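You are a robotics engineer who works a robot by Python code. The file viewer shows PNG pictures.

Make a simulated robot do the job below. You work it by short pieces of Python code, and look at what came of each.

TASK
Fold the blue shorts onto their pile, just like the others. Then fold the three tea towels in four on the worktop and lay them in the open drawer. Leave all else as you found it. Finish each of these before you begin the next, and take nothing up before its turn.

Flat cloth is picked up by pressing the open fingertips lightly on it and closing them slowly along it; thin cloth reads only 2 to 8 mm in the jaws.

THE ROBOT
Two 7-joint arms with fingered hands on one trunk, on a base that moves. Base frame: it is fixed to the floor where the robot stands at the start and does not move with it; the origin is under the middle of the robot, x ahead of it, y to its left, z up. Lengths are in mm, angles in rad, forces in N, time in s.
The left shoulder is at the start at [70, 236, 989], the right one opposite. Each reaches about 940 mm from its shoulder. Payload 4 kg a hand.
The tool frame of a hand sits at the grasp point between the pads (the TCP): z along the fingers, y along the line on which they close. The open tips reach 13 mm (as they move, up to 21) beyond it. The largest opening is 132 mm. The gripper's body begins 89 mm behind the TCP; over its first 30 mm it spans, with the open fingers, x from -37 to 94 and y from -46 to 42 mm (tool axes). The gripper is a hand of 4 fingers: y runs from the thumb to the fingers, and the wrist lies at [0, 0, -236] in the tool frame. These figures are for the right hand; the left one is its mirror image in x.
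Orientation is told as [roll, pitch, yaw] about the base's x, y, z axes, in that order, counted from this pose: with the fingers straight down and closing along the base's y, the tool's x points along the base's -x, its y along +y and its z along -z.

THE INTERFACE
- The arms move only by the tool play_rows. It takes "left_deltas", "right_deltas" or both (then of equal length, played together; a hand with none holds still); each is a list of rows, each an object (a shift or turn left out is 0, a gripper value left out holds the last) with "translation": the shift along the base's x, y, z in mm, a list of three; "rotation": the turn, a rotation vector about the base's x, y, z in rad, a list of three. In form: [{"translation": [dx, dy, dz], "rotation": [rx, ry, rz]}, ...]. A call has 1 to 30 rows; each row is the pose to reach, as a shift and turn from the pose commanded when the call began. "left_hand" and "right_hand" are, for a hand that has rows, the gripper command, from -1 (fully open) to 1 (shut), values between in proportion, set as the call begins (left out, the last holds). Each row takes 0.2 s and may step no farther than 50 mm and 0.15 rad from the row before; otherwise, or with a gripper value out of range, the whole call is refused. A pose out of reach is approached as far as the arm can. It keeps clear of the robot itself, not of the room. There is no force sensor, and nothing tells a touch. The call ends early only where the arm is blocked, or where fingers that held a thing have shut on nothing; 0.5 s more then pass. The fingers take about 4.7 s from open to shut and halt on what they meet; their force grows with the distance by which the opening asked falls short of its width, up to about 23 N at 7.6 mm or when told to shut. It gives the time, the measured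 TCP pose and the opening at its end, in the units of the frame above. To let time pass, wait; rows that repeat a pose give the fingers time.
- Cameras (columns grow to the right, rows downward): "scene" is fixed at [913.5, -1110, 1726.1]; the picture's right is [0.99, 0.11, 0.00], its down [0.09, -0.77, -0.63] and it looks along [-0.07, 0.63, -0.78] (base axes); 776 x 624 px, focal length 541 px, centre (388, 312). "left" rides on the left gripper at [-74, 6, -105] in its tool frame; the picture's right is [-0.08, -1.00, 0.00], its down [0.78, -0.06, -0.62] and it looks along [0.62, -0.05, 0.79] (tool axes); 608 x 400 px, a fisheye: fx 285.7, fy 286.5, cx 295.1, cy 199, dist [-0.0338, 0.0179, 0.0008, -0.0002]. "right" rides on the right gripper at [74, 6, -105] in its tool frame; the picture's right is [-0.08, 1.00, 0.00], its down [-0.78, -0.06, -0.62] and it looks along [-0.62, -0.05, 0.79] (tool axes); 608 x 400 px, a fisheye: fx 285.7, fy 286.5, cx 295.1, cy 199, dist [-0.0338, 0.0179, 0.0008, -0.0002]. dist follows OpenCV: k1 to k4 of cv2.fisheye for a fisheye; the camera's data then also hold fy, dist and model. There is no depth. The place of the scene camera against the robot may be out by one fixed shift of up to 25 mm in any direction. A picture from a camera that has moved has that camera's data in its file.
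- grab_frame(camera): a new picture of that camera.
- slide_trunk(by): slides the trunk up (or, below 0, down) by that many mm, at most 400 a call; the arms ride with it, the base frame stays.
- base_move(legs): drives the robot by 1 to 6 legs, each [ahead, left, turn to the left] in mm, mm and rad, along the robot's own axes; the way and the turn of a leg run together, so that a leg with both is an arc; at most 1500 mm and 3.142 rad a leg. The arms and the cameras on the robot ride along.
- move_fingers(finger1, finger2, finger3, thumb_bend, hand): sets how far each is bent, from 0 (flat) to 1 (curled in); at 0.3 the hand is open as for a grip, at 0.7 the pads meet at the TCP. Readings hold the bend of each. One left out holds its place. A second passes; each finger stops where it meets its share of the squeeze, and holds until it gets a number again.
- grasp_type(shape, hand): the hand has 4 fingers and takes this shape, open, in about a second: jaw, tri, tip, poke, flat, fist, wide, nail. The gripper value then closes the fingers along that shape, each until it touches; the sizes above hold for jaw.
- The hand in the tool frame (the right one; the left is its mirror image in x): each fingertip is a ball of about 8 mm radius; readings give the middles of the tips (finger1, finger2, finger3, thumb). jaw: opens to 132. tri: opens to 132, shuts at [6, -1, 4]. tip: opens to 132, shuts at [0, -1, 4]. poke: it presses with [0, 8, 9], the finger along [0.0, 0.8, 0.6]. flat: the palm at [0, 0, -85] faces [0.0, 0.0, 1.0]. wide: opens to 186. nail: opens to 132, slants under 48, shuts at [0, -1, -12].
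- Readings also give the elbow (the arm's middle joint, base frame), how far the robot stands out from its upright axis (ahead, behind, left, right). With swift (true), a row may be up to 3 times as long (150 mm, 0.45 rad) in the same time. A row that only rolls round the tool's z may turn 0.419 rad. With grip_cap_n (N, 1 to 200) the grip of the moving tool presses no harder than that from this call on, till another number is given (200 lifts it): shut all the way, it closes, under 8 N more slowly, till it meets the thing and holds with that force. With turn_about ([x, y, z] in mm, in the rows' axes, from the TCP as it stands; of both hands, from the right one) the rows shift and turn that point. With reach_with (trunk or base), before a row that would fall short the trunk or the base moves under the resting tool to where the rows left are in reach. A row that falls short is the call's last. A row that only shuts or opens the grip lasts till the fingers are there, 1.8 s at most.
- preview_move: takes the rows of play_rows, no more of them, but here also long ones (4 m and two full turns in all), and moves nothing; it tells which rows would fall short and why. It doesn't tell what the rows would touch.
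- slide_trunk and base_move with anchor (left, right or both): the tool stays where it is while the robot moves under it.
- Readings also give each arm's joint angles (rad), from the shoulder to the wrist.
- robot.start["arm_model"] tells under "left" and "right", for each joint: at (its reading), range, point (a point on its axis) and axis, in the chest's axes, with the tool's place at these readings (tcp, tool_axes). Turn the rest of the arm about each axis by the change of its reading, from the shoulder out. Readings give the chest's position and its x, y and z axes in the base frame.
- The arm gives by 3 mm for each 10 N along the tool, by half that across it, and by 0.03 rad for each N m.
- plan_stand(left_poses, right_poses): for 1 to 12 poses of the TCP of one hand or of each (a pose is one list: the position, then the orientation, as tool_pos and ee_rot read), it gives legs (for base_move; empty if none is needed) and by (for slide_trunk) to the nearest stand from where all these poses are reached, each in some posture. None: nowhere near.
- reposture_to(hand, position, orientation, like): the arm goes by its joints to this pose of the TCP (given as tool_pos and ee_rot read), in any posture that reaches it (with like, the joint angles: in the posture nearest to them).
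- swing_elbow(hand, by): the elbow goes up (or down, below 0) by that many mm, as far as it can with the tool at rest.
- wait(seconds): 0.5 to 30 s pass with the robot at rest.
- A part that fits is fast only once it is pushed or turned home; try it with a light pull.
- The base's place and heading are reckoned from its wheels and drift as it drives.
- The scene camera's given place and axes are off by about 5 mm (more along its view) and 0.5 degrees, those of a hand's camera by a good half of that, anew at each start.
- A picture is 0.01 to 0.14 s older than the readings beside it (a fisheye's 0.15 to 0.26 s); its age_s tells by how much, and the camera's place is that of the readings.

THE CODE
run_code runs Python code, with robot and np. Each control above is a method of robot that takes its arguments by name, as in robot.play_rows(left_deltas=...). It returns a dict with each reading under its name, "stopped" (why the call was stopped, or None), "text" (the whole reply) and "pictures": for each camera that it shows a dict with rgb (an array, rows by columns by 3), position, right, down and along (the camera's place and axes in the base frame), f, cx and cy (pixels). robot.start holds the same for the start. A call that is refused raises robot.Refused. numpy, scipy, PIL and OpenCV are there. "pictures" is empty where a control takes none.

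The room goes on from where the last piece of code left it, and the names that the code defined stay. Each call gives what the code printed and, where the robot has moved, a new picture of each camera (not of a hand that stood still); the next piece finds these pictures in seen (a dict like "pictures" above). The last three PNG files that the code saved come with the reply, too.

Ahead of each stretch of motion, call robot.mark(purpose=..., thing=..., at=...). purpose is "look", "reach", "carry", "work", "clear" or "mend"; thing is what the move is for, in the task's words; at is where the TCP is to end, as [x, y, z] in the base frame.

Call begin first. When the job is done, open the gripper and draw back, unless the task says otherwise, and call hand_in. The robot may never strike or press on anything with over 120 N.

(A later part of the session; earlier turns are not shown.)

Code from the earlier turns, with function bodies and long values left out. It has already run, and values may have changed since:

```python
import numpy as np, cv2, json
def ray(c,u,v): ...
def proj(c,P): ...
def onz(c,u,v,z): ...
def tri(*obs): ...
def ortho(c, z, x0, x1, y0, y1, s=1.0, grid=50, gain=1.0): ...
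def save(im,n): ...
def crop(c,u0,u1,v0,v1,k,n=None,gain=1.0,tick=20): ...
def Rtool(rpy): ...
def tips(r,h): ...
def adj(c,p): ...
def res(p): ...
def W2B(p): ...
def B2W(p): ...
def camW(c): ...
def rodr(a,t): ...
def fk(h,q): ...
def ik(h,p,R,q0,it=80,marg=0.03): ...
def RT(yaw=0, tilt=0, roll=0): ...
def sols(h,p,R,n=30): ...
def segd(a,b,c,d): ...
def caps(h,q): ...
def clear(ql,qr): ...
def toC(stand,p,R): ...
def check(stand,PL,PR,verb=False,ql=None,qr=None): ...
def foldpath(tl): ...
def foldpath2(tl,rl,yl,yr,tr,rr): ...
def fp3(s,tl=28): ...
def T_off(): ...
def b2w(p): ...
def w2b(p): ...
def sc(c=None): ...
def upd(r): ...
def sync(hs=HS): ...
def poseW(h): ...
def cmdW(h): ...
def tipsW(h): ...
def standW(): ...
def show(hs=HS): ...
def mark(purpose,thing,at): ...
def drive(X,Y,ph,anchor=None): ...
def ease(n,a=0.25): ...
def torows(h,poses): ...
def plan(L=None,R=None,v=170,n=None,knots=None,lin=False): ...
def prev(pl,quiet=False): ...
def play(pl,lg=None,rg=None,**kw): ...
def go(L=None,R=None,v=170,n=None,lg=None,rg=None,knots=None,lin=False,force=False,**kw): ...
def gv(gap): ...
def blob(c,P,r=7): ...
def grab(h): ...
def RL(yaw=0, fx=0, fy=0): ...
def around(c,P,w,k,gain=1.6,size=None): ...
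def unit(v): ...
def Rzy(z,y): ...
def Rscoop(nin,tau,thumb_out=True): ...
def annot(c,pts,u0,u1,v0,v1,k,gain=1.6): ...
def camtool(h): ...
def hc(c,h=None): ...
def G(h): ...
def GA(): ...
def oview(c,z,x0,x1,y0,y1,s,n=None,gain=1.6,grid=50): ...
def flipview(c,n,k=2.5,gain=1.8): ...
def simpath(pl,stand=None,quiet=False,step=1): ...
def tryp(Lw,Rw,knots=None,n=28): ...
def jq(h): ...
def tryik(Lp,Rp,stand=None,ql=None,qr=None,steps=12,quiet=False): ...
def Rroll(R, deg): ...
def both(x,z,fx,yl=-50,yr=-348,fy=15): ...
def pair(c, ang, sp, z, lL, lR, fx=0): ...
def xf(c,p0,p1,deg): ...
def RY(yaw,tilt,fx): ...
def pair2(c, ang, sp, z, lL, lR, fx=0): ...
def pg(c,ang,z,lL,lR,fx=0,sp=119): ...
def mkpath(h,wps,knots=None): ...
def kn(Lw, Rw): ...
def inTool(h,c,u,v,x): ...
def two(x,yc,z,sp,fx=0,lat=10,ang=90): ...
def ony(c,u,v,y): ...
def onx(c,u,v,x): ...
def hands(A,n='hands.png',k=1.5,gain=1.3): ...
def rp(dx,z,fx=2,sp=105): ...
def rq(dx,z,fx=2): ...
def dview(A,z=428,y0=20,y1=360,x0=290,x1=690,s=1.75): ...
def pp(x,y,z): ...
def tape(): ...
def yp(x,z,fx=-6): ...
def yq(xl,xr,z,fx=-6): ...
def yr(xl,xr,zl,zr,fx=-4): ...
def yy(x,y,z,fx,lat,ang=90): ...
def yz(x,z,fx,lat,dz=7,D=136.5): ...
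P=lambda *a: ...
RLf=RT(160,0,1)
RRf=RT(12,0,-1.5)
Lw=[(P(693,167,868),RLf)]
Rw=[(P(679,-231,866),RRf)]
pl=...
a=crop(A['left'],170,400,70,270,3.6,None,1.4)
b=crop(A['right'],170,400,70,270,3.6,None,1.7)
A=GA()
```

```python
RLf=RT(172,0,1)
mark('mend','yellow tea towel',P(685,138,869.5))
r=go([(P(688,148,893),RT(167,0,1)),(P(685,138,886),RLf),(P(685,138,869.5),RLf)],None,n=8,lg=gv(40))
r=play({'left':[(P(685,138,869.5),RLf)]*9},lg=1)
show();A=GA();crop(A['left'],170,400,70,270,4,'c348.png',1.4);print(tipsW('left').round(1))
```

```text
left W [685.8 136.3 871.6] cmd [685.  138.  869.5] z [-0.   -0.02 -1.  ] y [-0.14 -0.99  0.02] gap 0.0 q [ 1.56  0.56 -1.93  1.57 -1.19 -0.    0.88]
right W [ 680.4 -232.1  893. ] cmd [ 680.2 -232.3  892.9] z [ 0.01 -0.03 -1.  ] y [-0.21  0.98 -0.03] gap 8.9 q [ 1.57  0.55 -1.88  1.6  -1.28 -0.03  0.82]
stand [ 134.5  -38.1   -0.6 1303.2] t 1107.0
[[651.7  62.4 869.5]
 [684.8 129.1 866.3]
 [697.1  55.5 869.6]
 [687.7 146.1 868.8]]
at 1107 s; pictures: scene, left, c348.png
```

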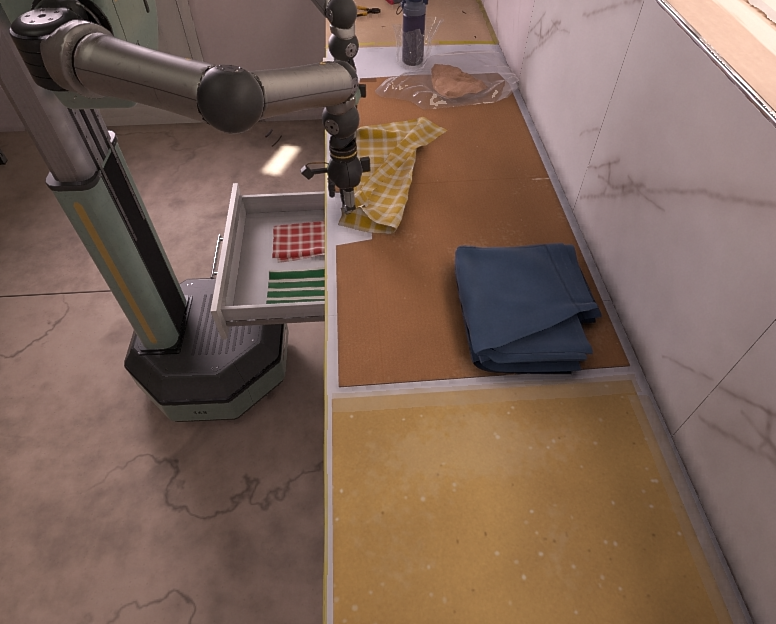

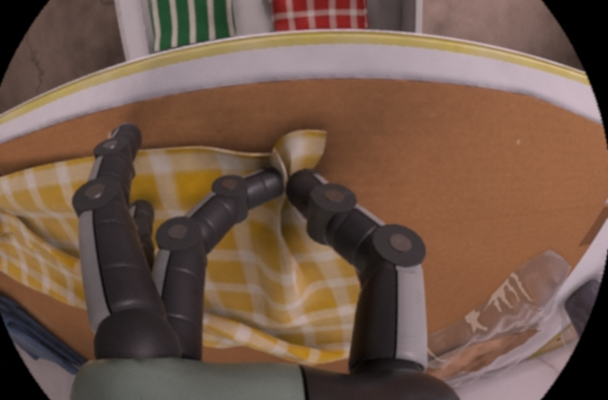

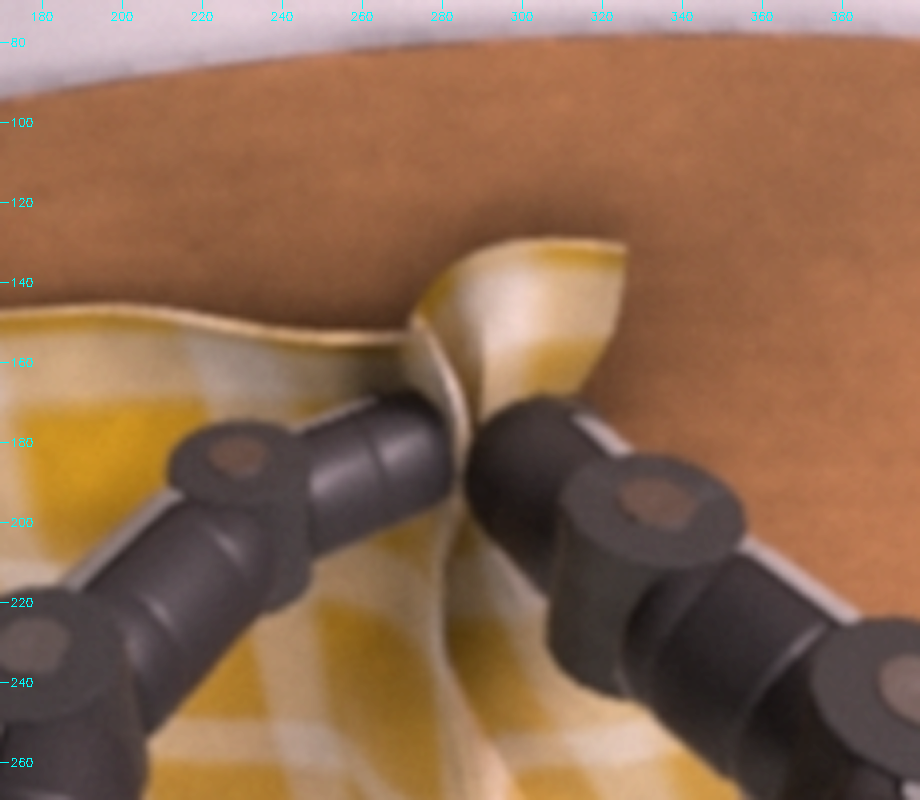

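```python
Lw=[(P(685,138,905),RL(170,2,-2)),(P(690,139,1000),RL(165,8,-8)),(P(685,140,1110),RL(160,14,-12)),(P(655,140,1218),RL(158,18,-14))]
Rw=[(P(681,-232,908),RL(14,2,1)),(P(686,-231,1000),RL(17,8,8)),(P(683,-230,1110),RL(20,14,12)),(P(655,-230,1218),RL(22,18,14))]
if tryp(Lw,Rw,kn(Lw,Rw),18):
    mark('mend','yellow tea towel',Rw[-1][0])
    r=go(Lw,Rw,v=110,knots=kn(Lw,Rw))
    r=upd(robot.wait(seconds=0.5))
    show();A=GA();hands(A,'h349.png');crop(A['scene'],270,400,20,220,5,'c349s.png',1.2);
```

```text
n 18 every row is in reach
left W [ 655.6  139.8 1218. ] cmd [ 655.  140. 1218.] z [ 0.31 -0.23 -0.92] y [-0.36 -0.93  0.11] gap 0.0 q [ 2.37  0.89 -1.89  2.08 -1.25  0.36  0.92]
right W [ 655.6 -230.  1218.2] cmd [ 655. -230. 1218.] z [ 0.31  0.22 -0.93] y [-0.35  0.93  0.11] gap 8.9 q [ 2.35  0.88 -1.88  2.05 -1.25  0.36  0.9 ]
stand [ 134.5  -38.1   -0.6 1302.9] t 1112.3
at 1114 s; pictures: scene, right, left, h349.png, c349s.png
```

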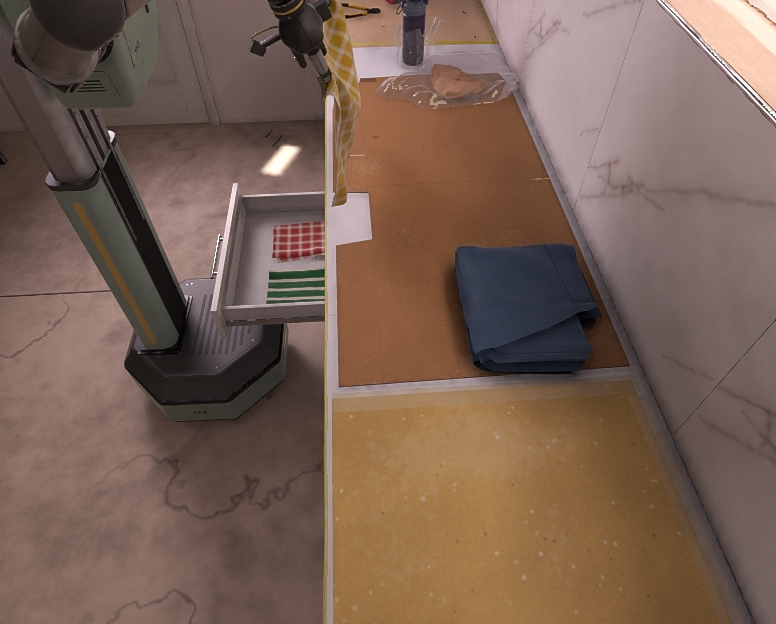

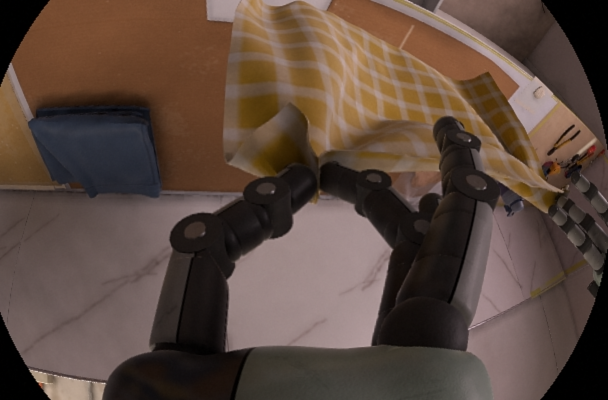

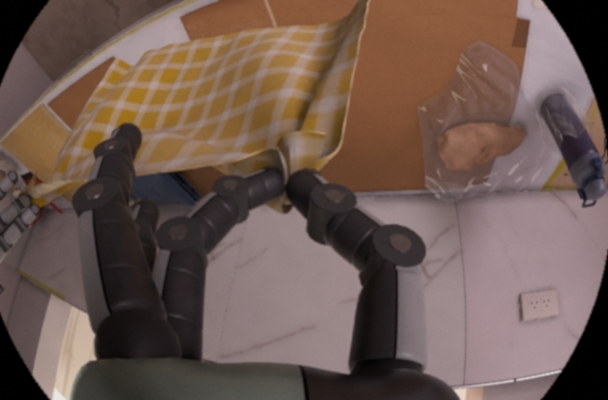

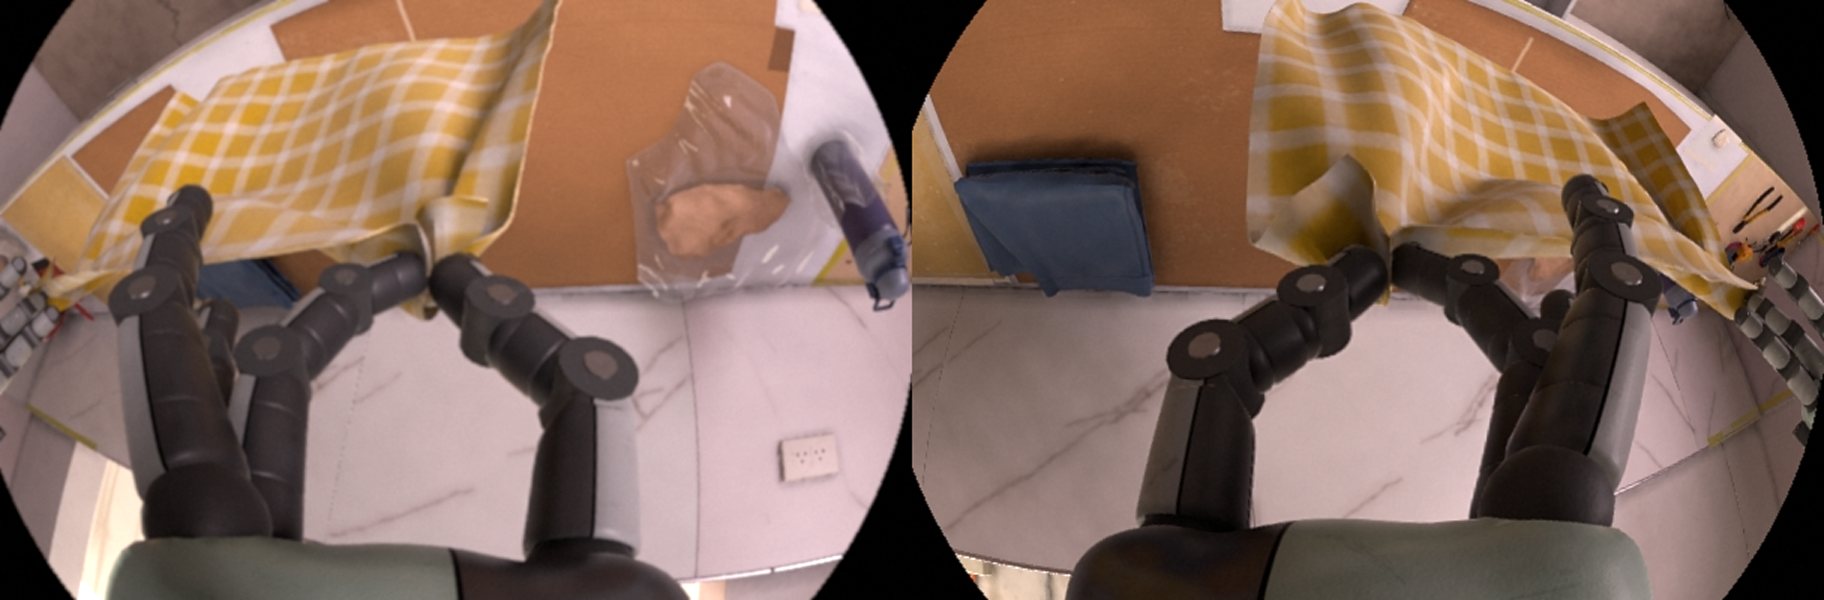

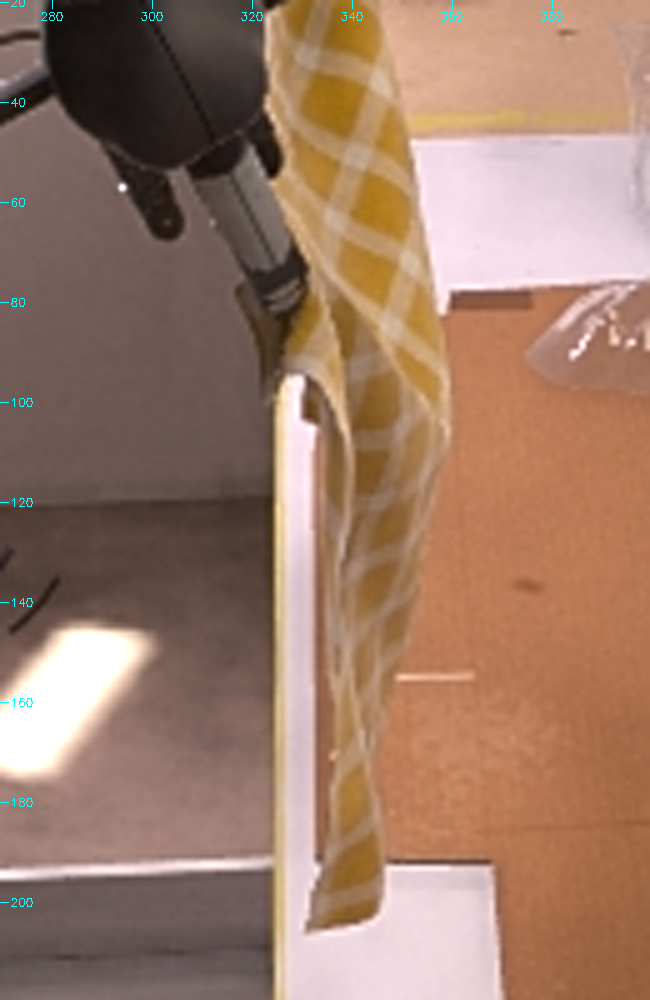

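```python
Lw=[(P(590,146,1216),RL(158,14,-14)),(P(545,148,1180),RL(158,9,-14)),(P(535,149,1110),RL(158,4,-14)),(P(555,149,1040),RL(158,2,-14))]
Rw=[(P(590,-228,1216),RL(22,14,14)),(P(545,-229,1180),RL(22,9,14)),(P(535,-229,1110),RL(22,4,14)),(P(555,-229,1040),RL(22,2,14))]
if tryp(Lw,Rw,kn(Lw,Rw),18):
    mark('work','yellow tea towel',Rw[-1][0])
    r=go(Lw,Rw,v=110,knots=kn(Lw,Rw))
    show();A=GA();hands(A,'h350.png');crop(A['scene'],240,400,40,280,4,'c350s.png',1.2);
```

```text
n 18 every row is in reach
left W [ 555.5  148.9 1040.2] cmd [ 555.  149. 1040.] z [ 0.04 -0.24 -0.97] y [-0.37 -0.91  0.21] gap 0.0 q [ 2.12  0.99 -2.08  2.3  -1.1   0.22  0.94]
right W [ 555.9 -229.4 1040.2] cmd [ 555. -229. 1040.] z [ 0.04  0.24 -0.97] y [-0.37  0.9   0.21] gap 8.9 q [ 2.09  0.96 -2.05  2.28 -1.1   0.22  0.93]
stand [ 134.5  -38.1   -0.6 1302.2] t 1118.2
at 1120 s; pictures: scene, right, left, h350.png, c350s.png
```

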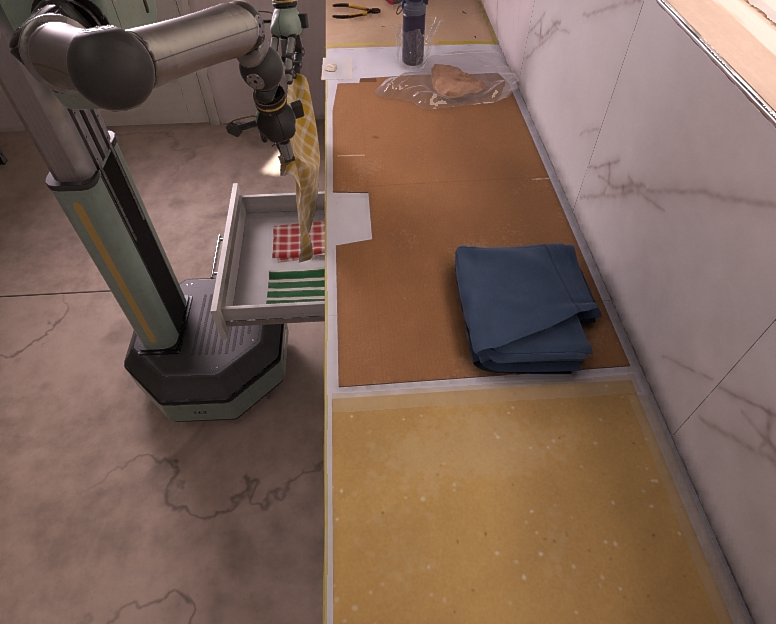

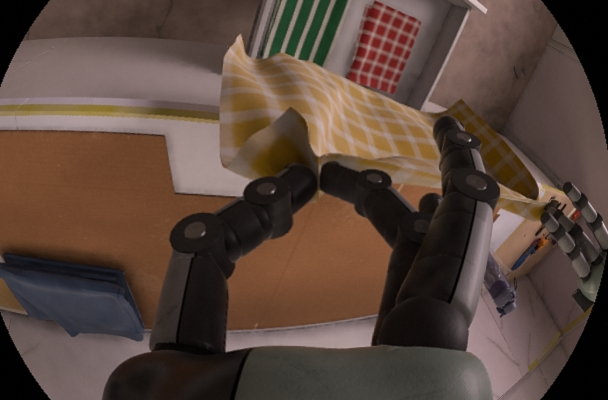

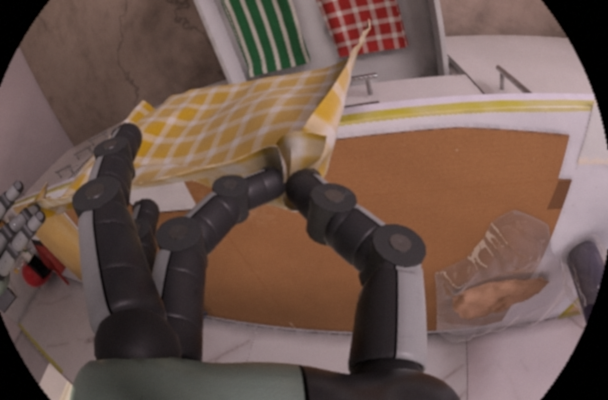

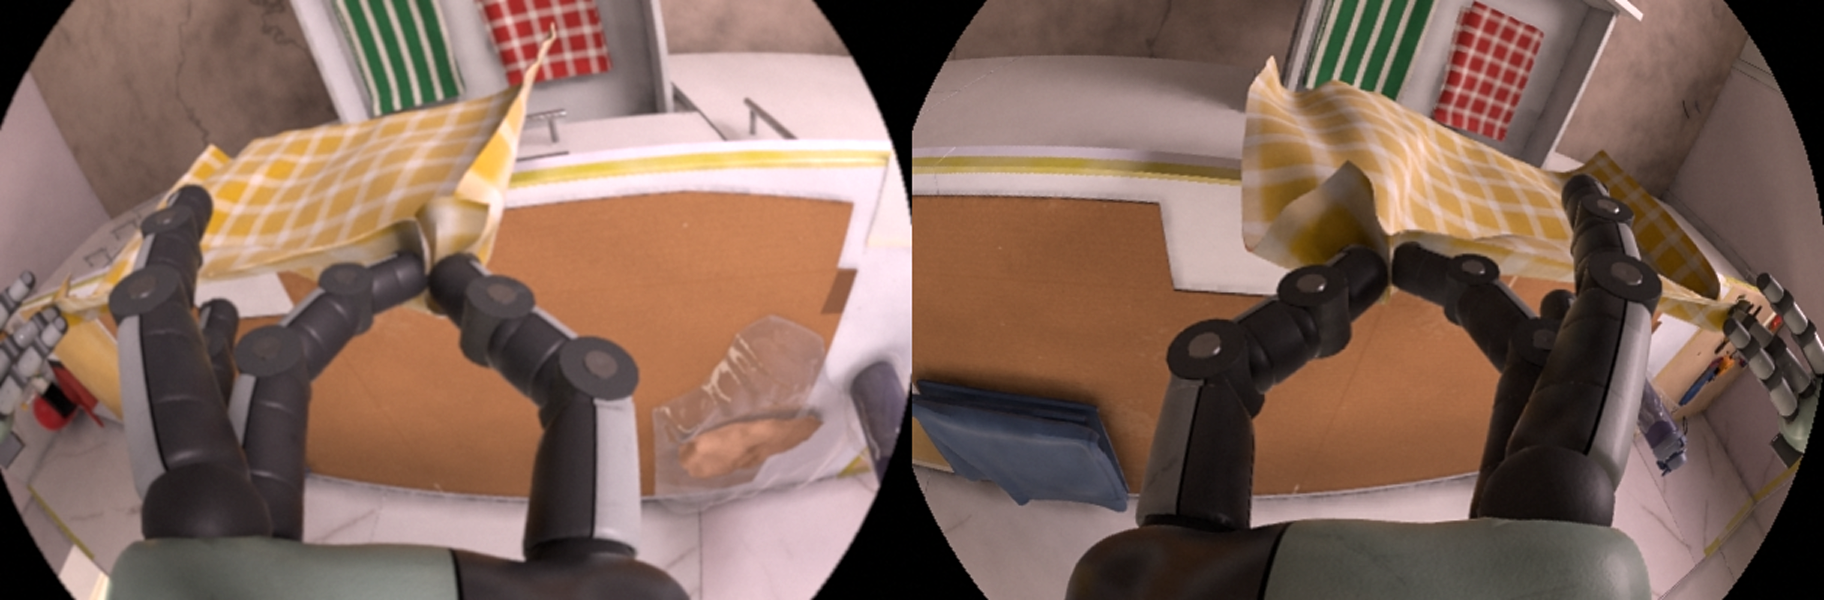

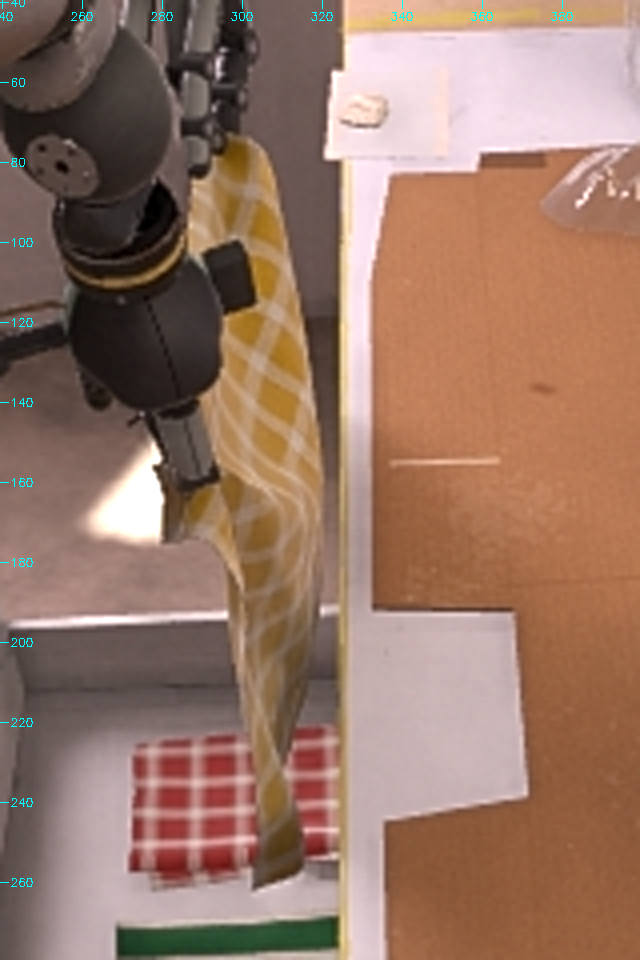

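```python
Lw=[(P(580,149,1030),RL(165,2,5)),(P(625,149,1015),RL(170,4,18)),(P(740,149,990),RL(170,8,20))]
Rw=[(P(580,-229,1030),RL(15,2,0)),(P(625,-229,1015),RL(12,4,-10)),(P(740,-229,990),RL(12,8,-12))]
q=tryik(Lw,Rw)
if tryp(Lw,Rw,kn(Lw,Rw),14):
    mark('work','yellow tea towel',Rw[-1][0])
    r=go(Lw,Rw,v=100,knots=kn(Lw,Rw))
    show();A=GA();hands(A,'h351.png');crop(A['scene'],280,440,40,280,4,'c351s.png',1.2);
```

```text
[np.float64(0.0), np.float64(0.0)] clr 236 [ 2.09  0.61 -2.09  2.15 -1.26  0.2   1.2 ] [ 2.07  0.69 -2.07  2.15 -1.22  0.2   1.13]
[np.float64(0.2), np.float64(0.1)] clr 114 [ 2.04  0.36 -2.15  1.93 -1.36  0.18  1.27] [ 2.03  0.48 -2.11  1.96 -1.29  0.16  1.17]
[np.float64(0.0), np.float64(0.0)] clr 89 [ 1.93  0.21 -2.24  1.48 -1.3   0.15  1.  ] [ 1.92  0.32 -2.18  1.52 -1.23  0.15  0.92]
n 14 every row is in reach
left W [740.4 145.9 990.1] cmd [740. 149. 990.] z [ 0.13  0.33 -0.93] y [-0.17 -0.92 -0.35] gap 0.0 q [ 1.98  0.2  -2.3   1.54 -1.24  0.19  1.06]
right W [ 740.9 -226.8  990.3] cmd [ 740. -229.  990.] z [ 0.14 -0.2  -0.97] y [-0.21  0.95 -0.23] gap 8.6 q [ 1.94  0.32 -2.18  1.56 -1.22  0.14  0.95]
stand [ 134.5  -38.1   -0.6 1303. ] t 1124.4
at 1126 s; pictures: scene, right, left, h351.png, c351s.png
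```

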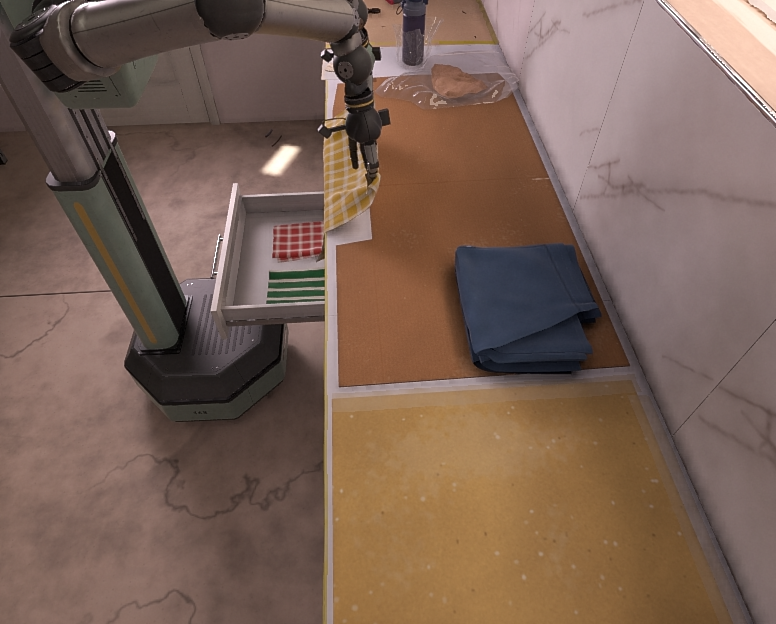

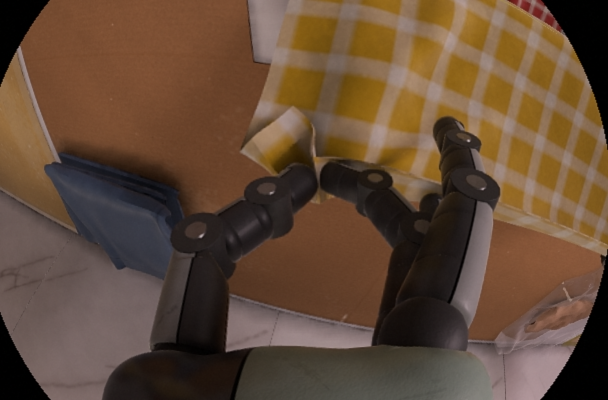

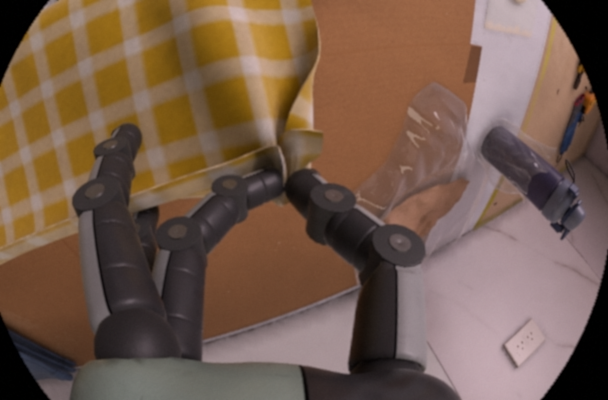

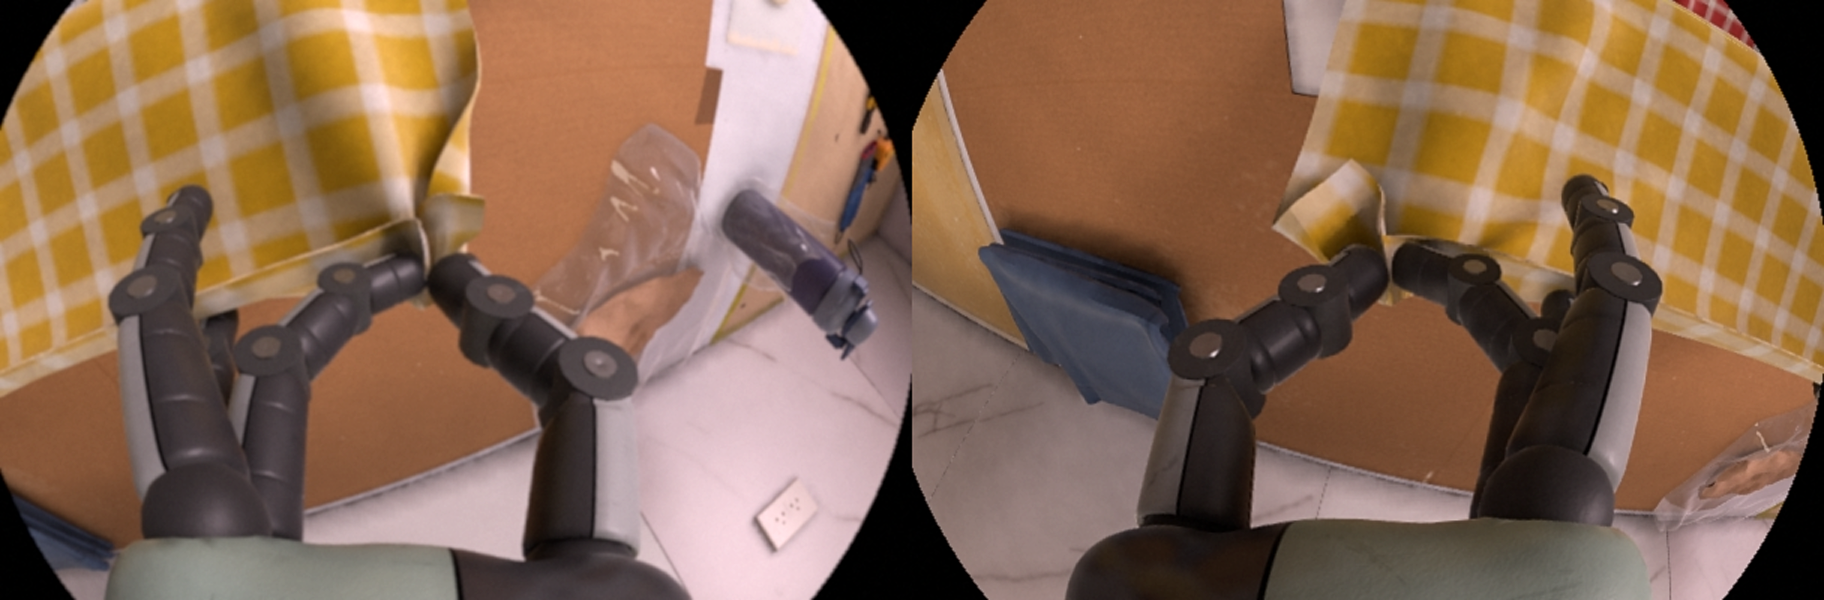

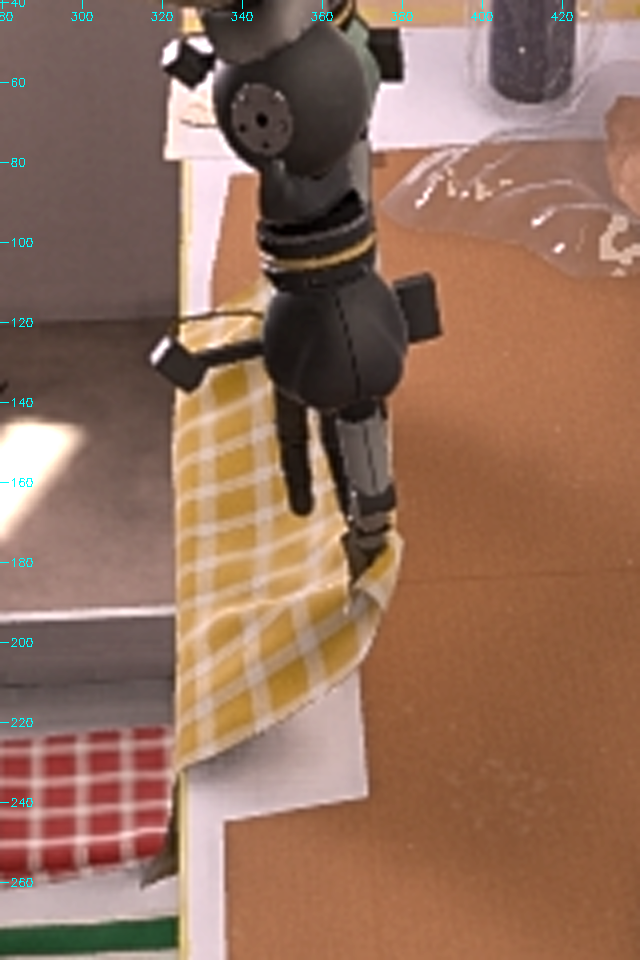

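```python
Lw=[(P(820,146,984),RL(166,16,12)),(P(905,145,984),RL(162,27,4))]
Rw=[(P(820,-226,984),RL(15,16,-8)),(P(905,-226,984),RL(18,27,-2))]
if tryp(Lw,Rw,kn(Lw,Rw),10):
    mark('work','yellow tea towel',Rw[-1][0])
    r=go(Lw,Rw,v=90,knots=kn(Lw,Rw))
    show();A=GA();hands(A,'h352.png');oview(A['scene'],857,580,1000,-320,260,2.2,'o352.png',1.3);
```

```text
n 10 every row is in reach
left W [905.2 143.5 984.1] cmd [905. 145. 984.] z [ 0.45  0.06 -0.89] y [-0.27 -0.94 -0.21] gap 0.0 q [ 1.77  0.35 -2.11  1.19 -0.94 -0.06  0.57]
right W [ 905.6 -226.7  983.4] cmd [ 905. -226.  984.] z [ 0.45 -0.03 -0.89] y [-0.27  0.95 -0.17] gap 8.4 q [ 1.8   0.31 -2.18  1.17 -0.87  0.01  0.61]
stand [ 134.5  -38.1   -0.6 1302.4] t 1128.7
at 1129 s; pictures: scene, right, left, h352.png, o352.png
```

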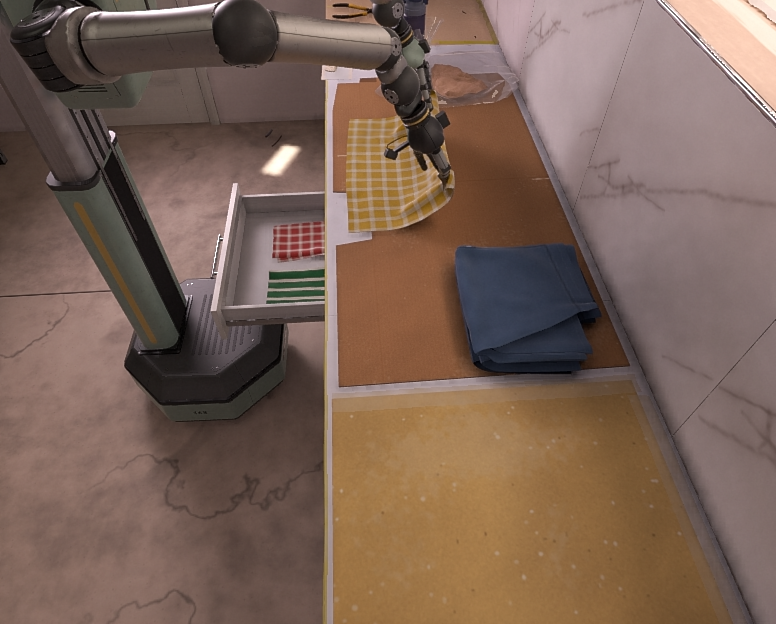

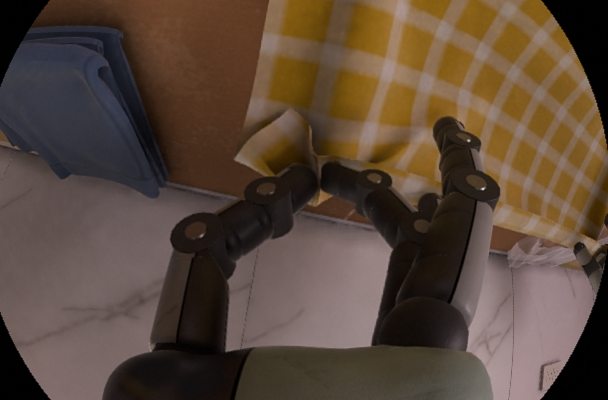

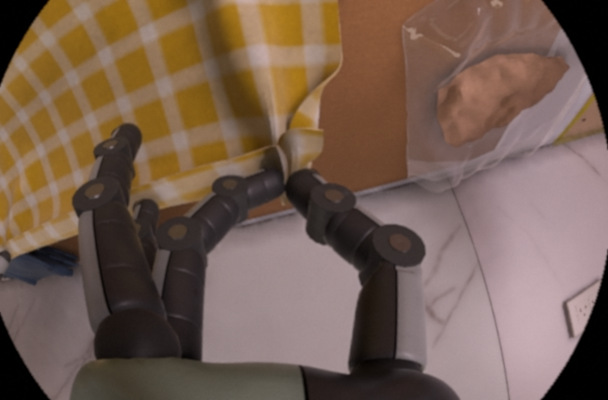

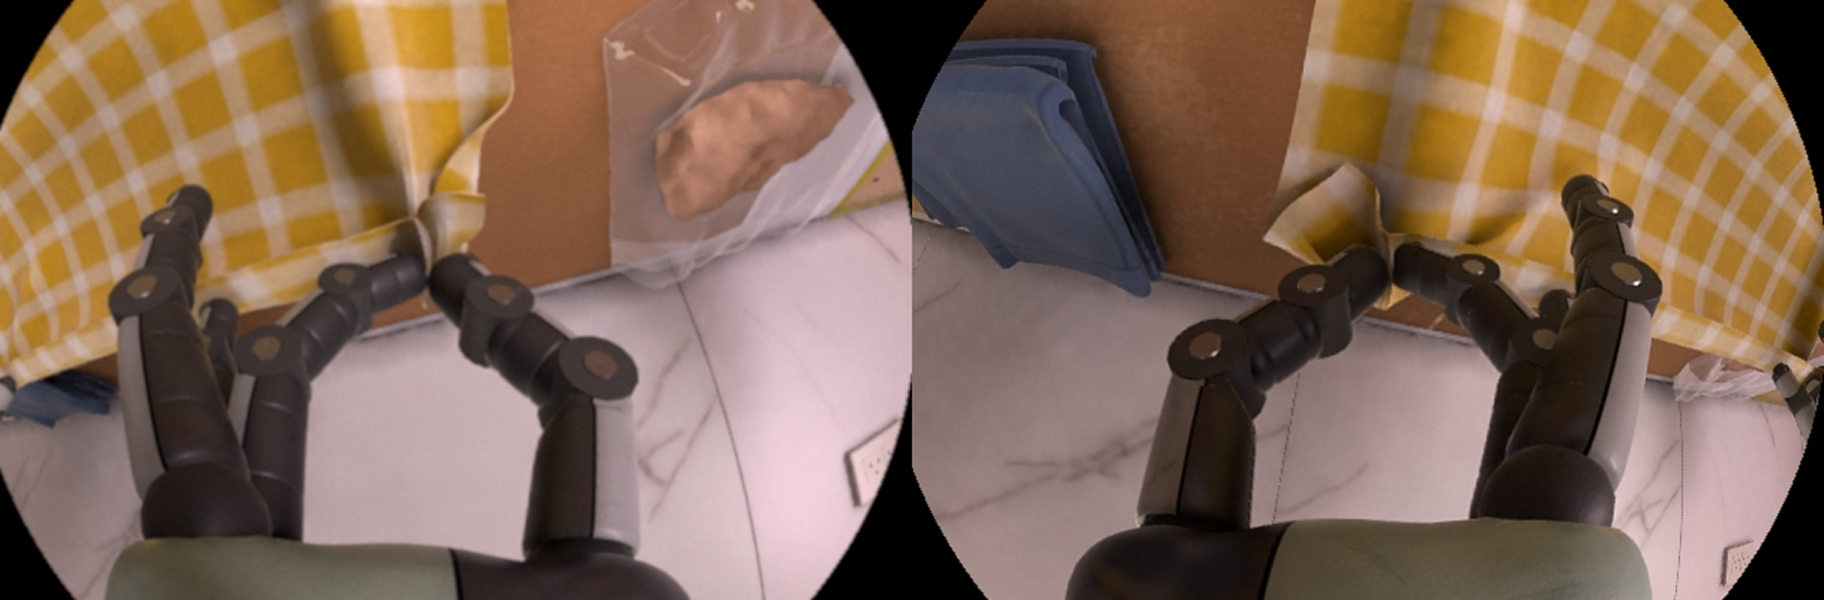

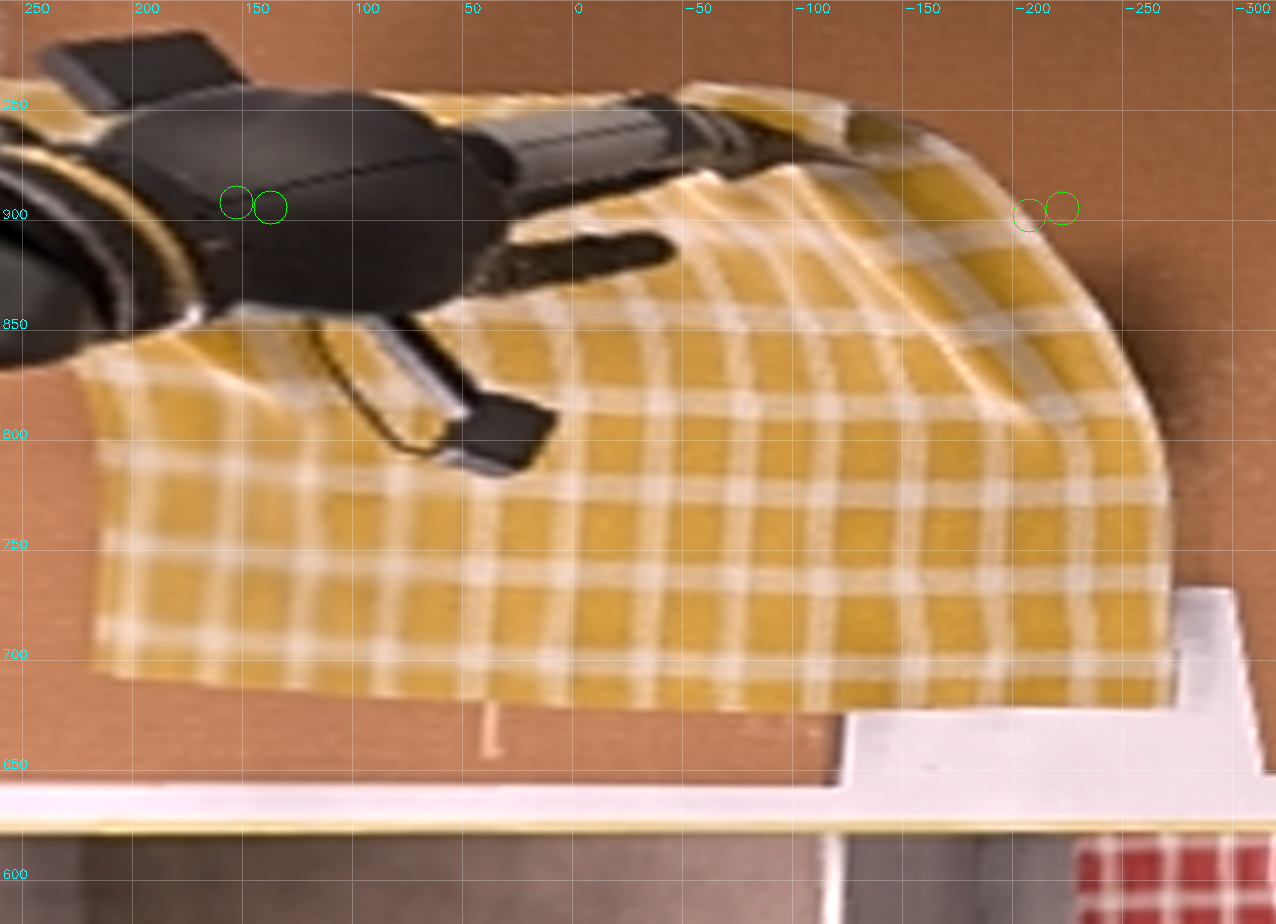

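```python
Lw=[(P(826,147,990),RL(162,18,0)),(P(782,148,953),RL(163,10,-4)),(P(742,150,915),RL(165,5,-6)),(P(707,151,890),RL(166,2,-6))]
Rw=[(P(814,-224,990),RL(18,18,0)),(P(769,-223,953),RL(17,10,4)),(P(729,-222,915),RL(15,5,6)),(P(694,-221,888),RL(14,2,6))]
if tryp(Lw,Rw,kn(Lw,Rw),14):
    mark('work','yellow tea towel',Rw[-1][0])
    r=go(Lw,Rw,v=80,knots=kn(Lw,Rw))
    show();A=GA();hands(A,'h353.png');oview(A['scene'],860,600,900,-320,260,2.2,'o353.png',1.3);
    a=oview(A['left'],860,630,870,-30,250,3,None,1.3,grid=20);b=oview(A['right'],860,630,870,-300,-20,3,None,1.7,grid=20);save(np.hstack([a,b]),'o353h.png')
```

```text
n 14 every row is in reach
left W [707.6 151.1 890.1] cmd [707. 151. 890.] z [ 0.04 -0.1  -0.99] y [-0.24 -0.97  0.09] gap 0.0 q [ 1.66  0.62 -2.04  1.59 -1.05  0.09  0.74]
right W [ 695.  -221.4  888.2] cmd [ 694. -221.  888.] z [ 0.04  0.11 -0.99] y [-0.24  0.97  0.1 ] gap 8.4 q [ 1.72  0.56 -2.14  1.63 -0.96  0.11  0.82]
stand [ 134.5  -38.1   -0.6 1303.7] t 1132.9
at 1133 s; pictures: scene, right, left, h353.png, o353.png, o353h.png
```

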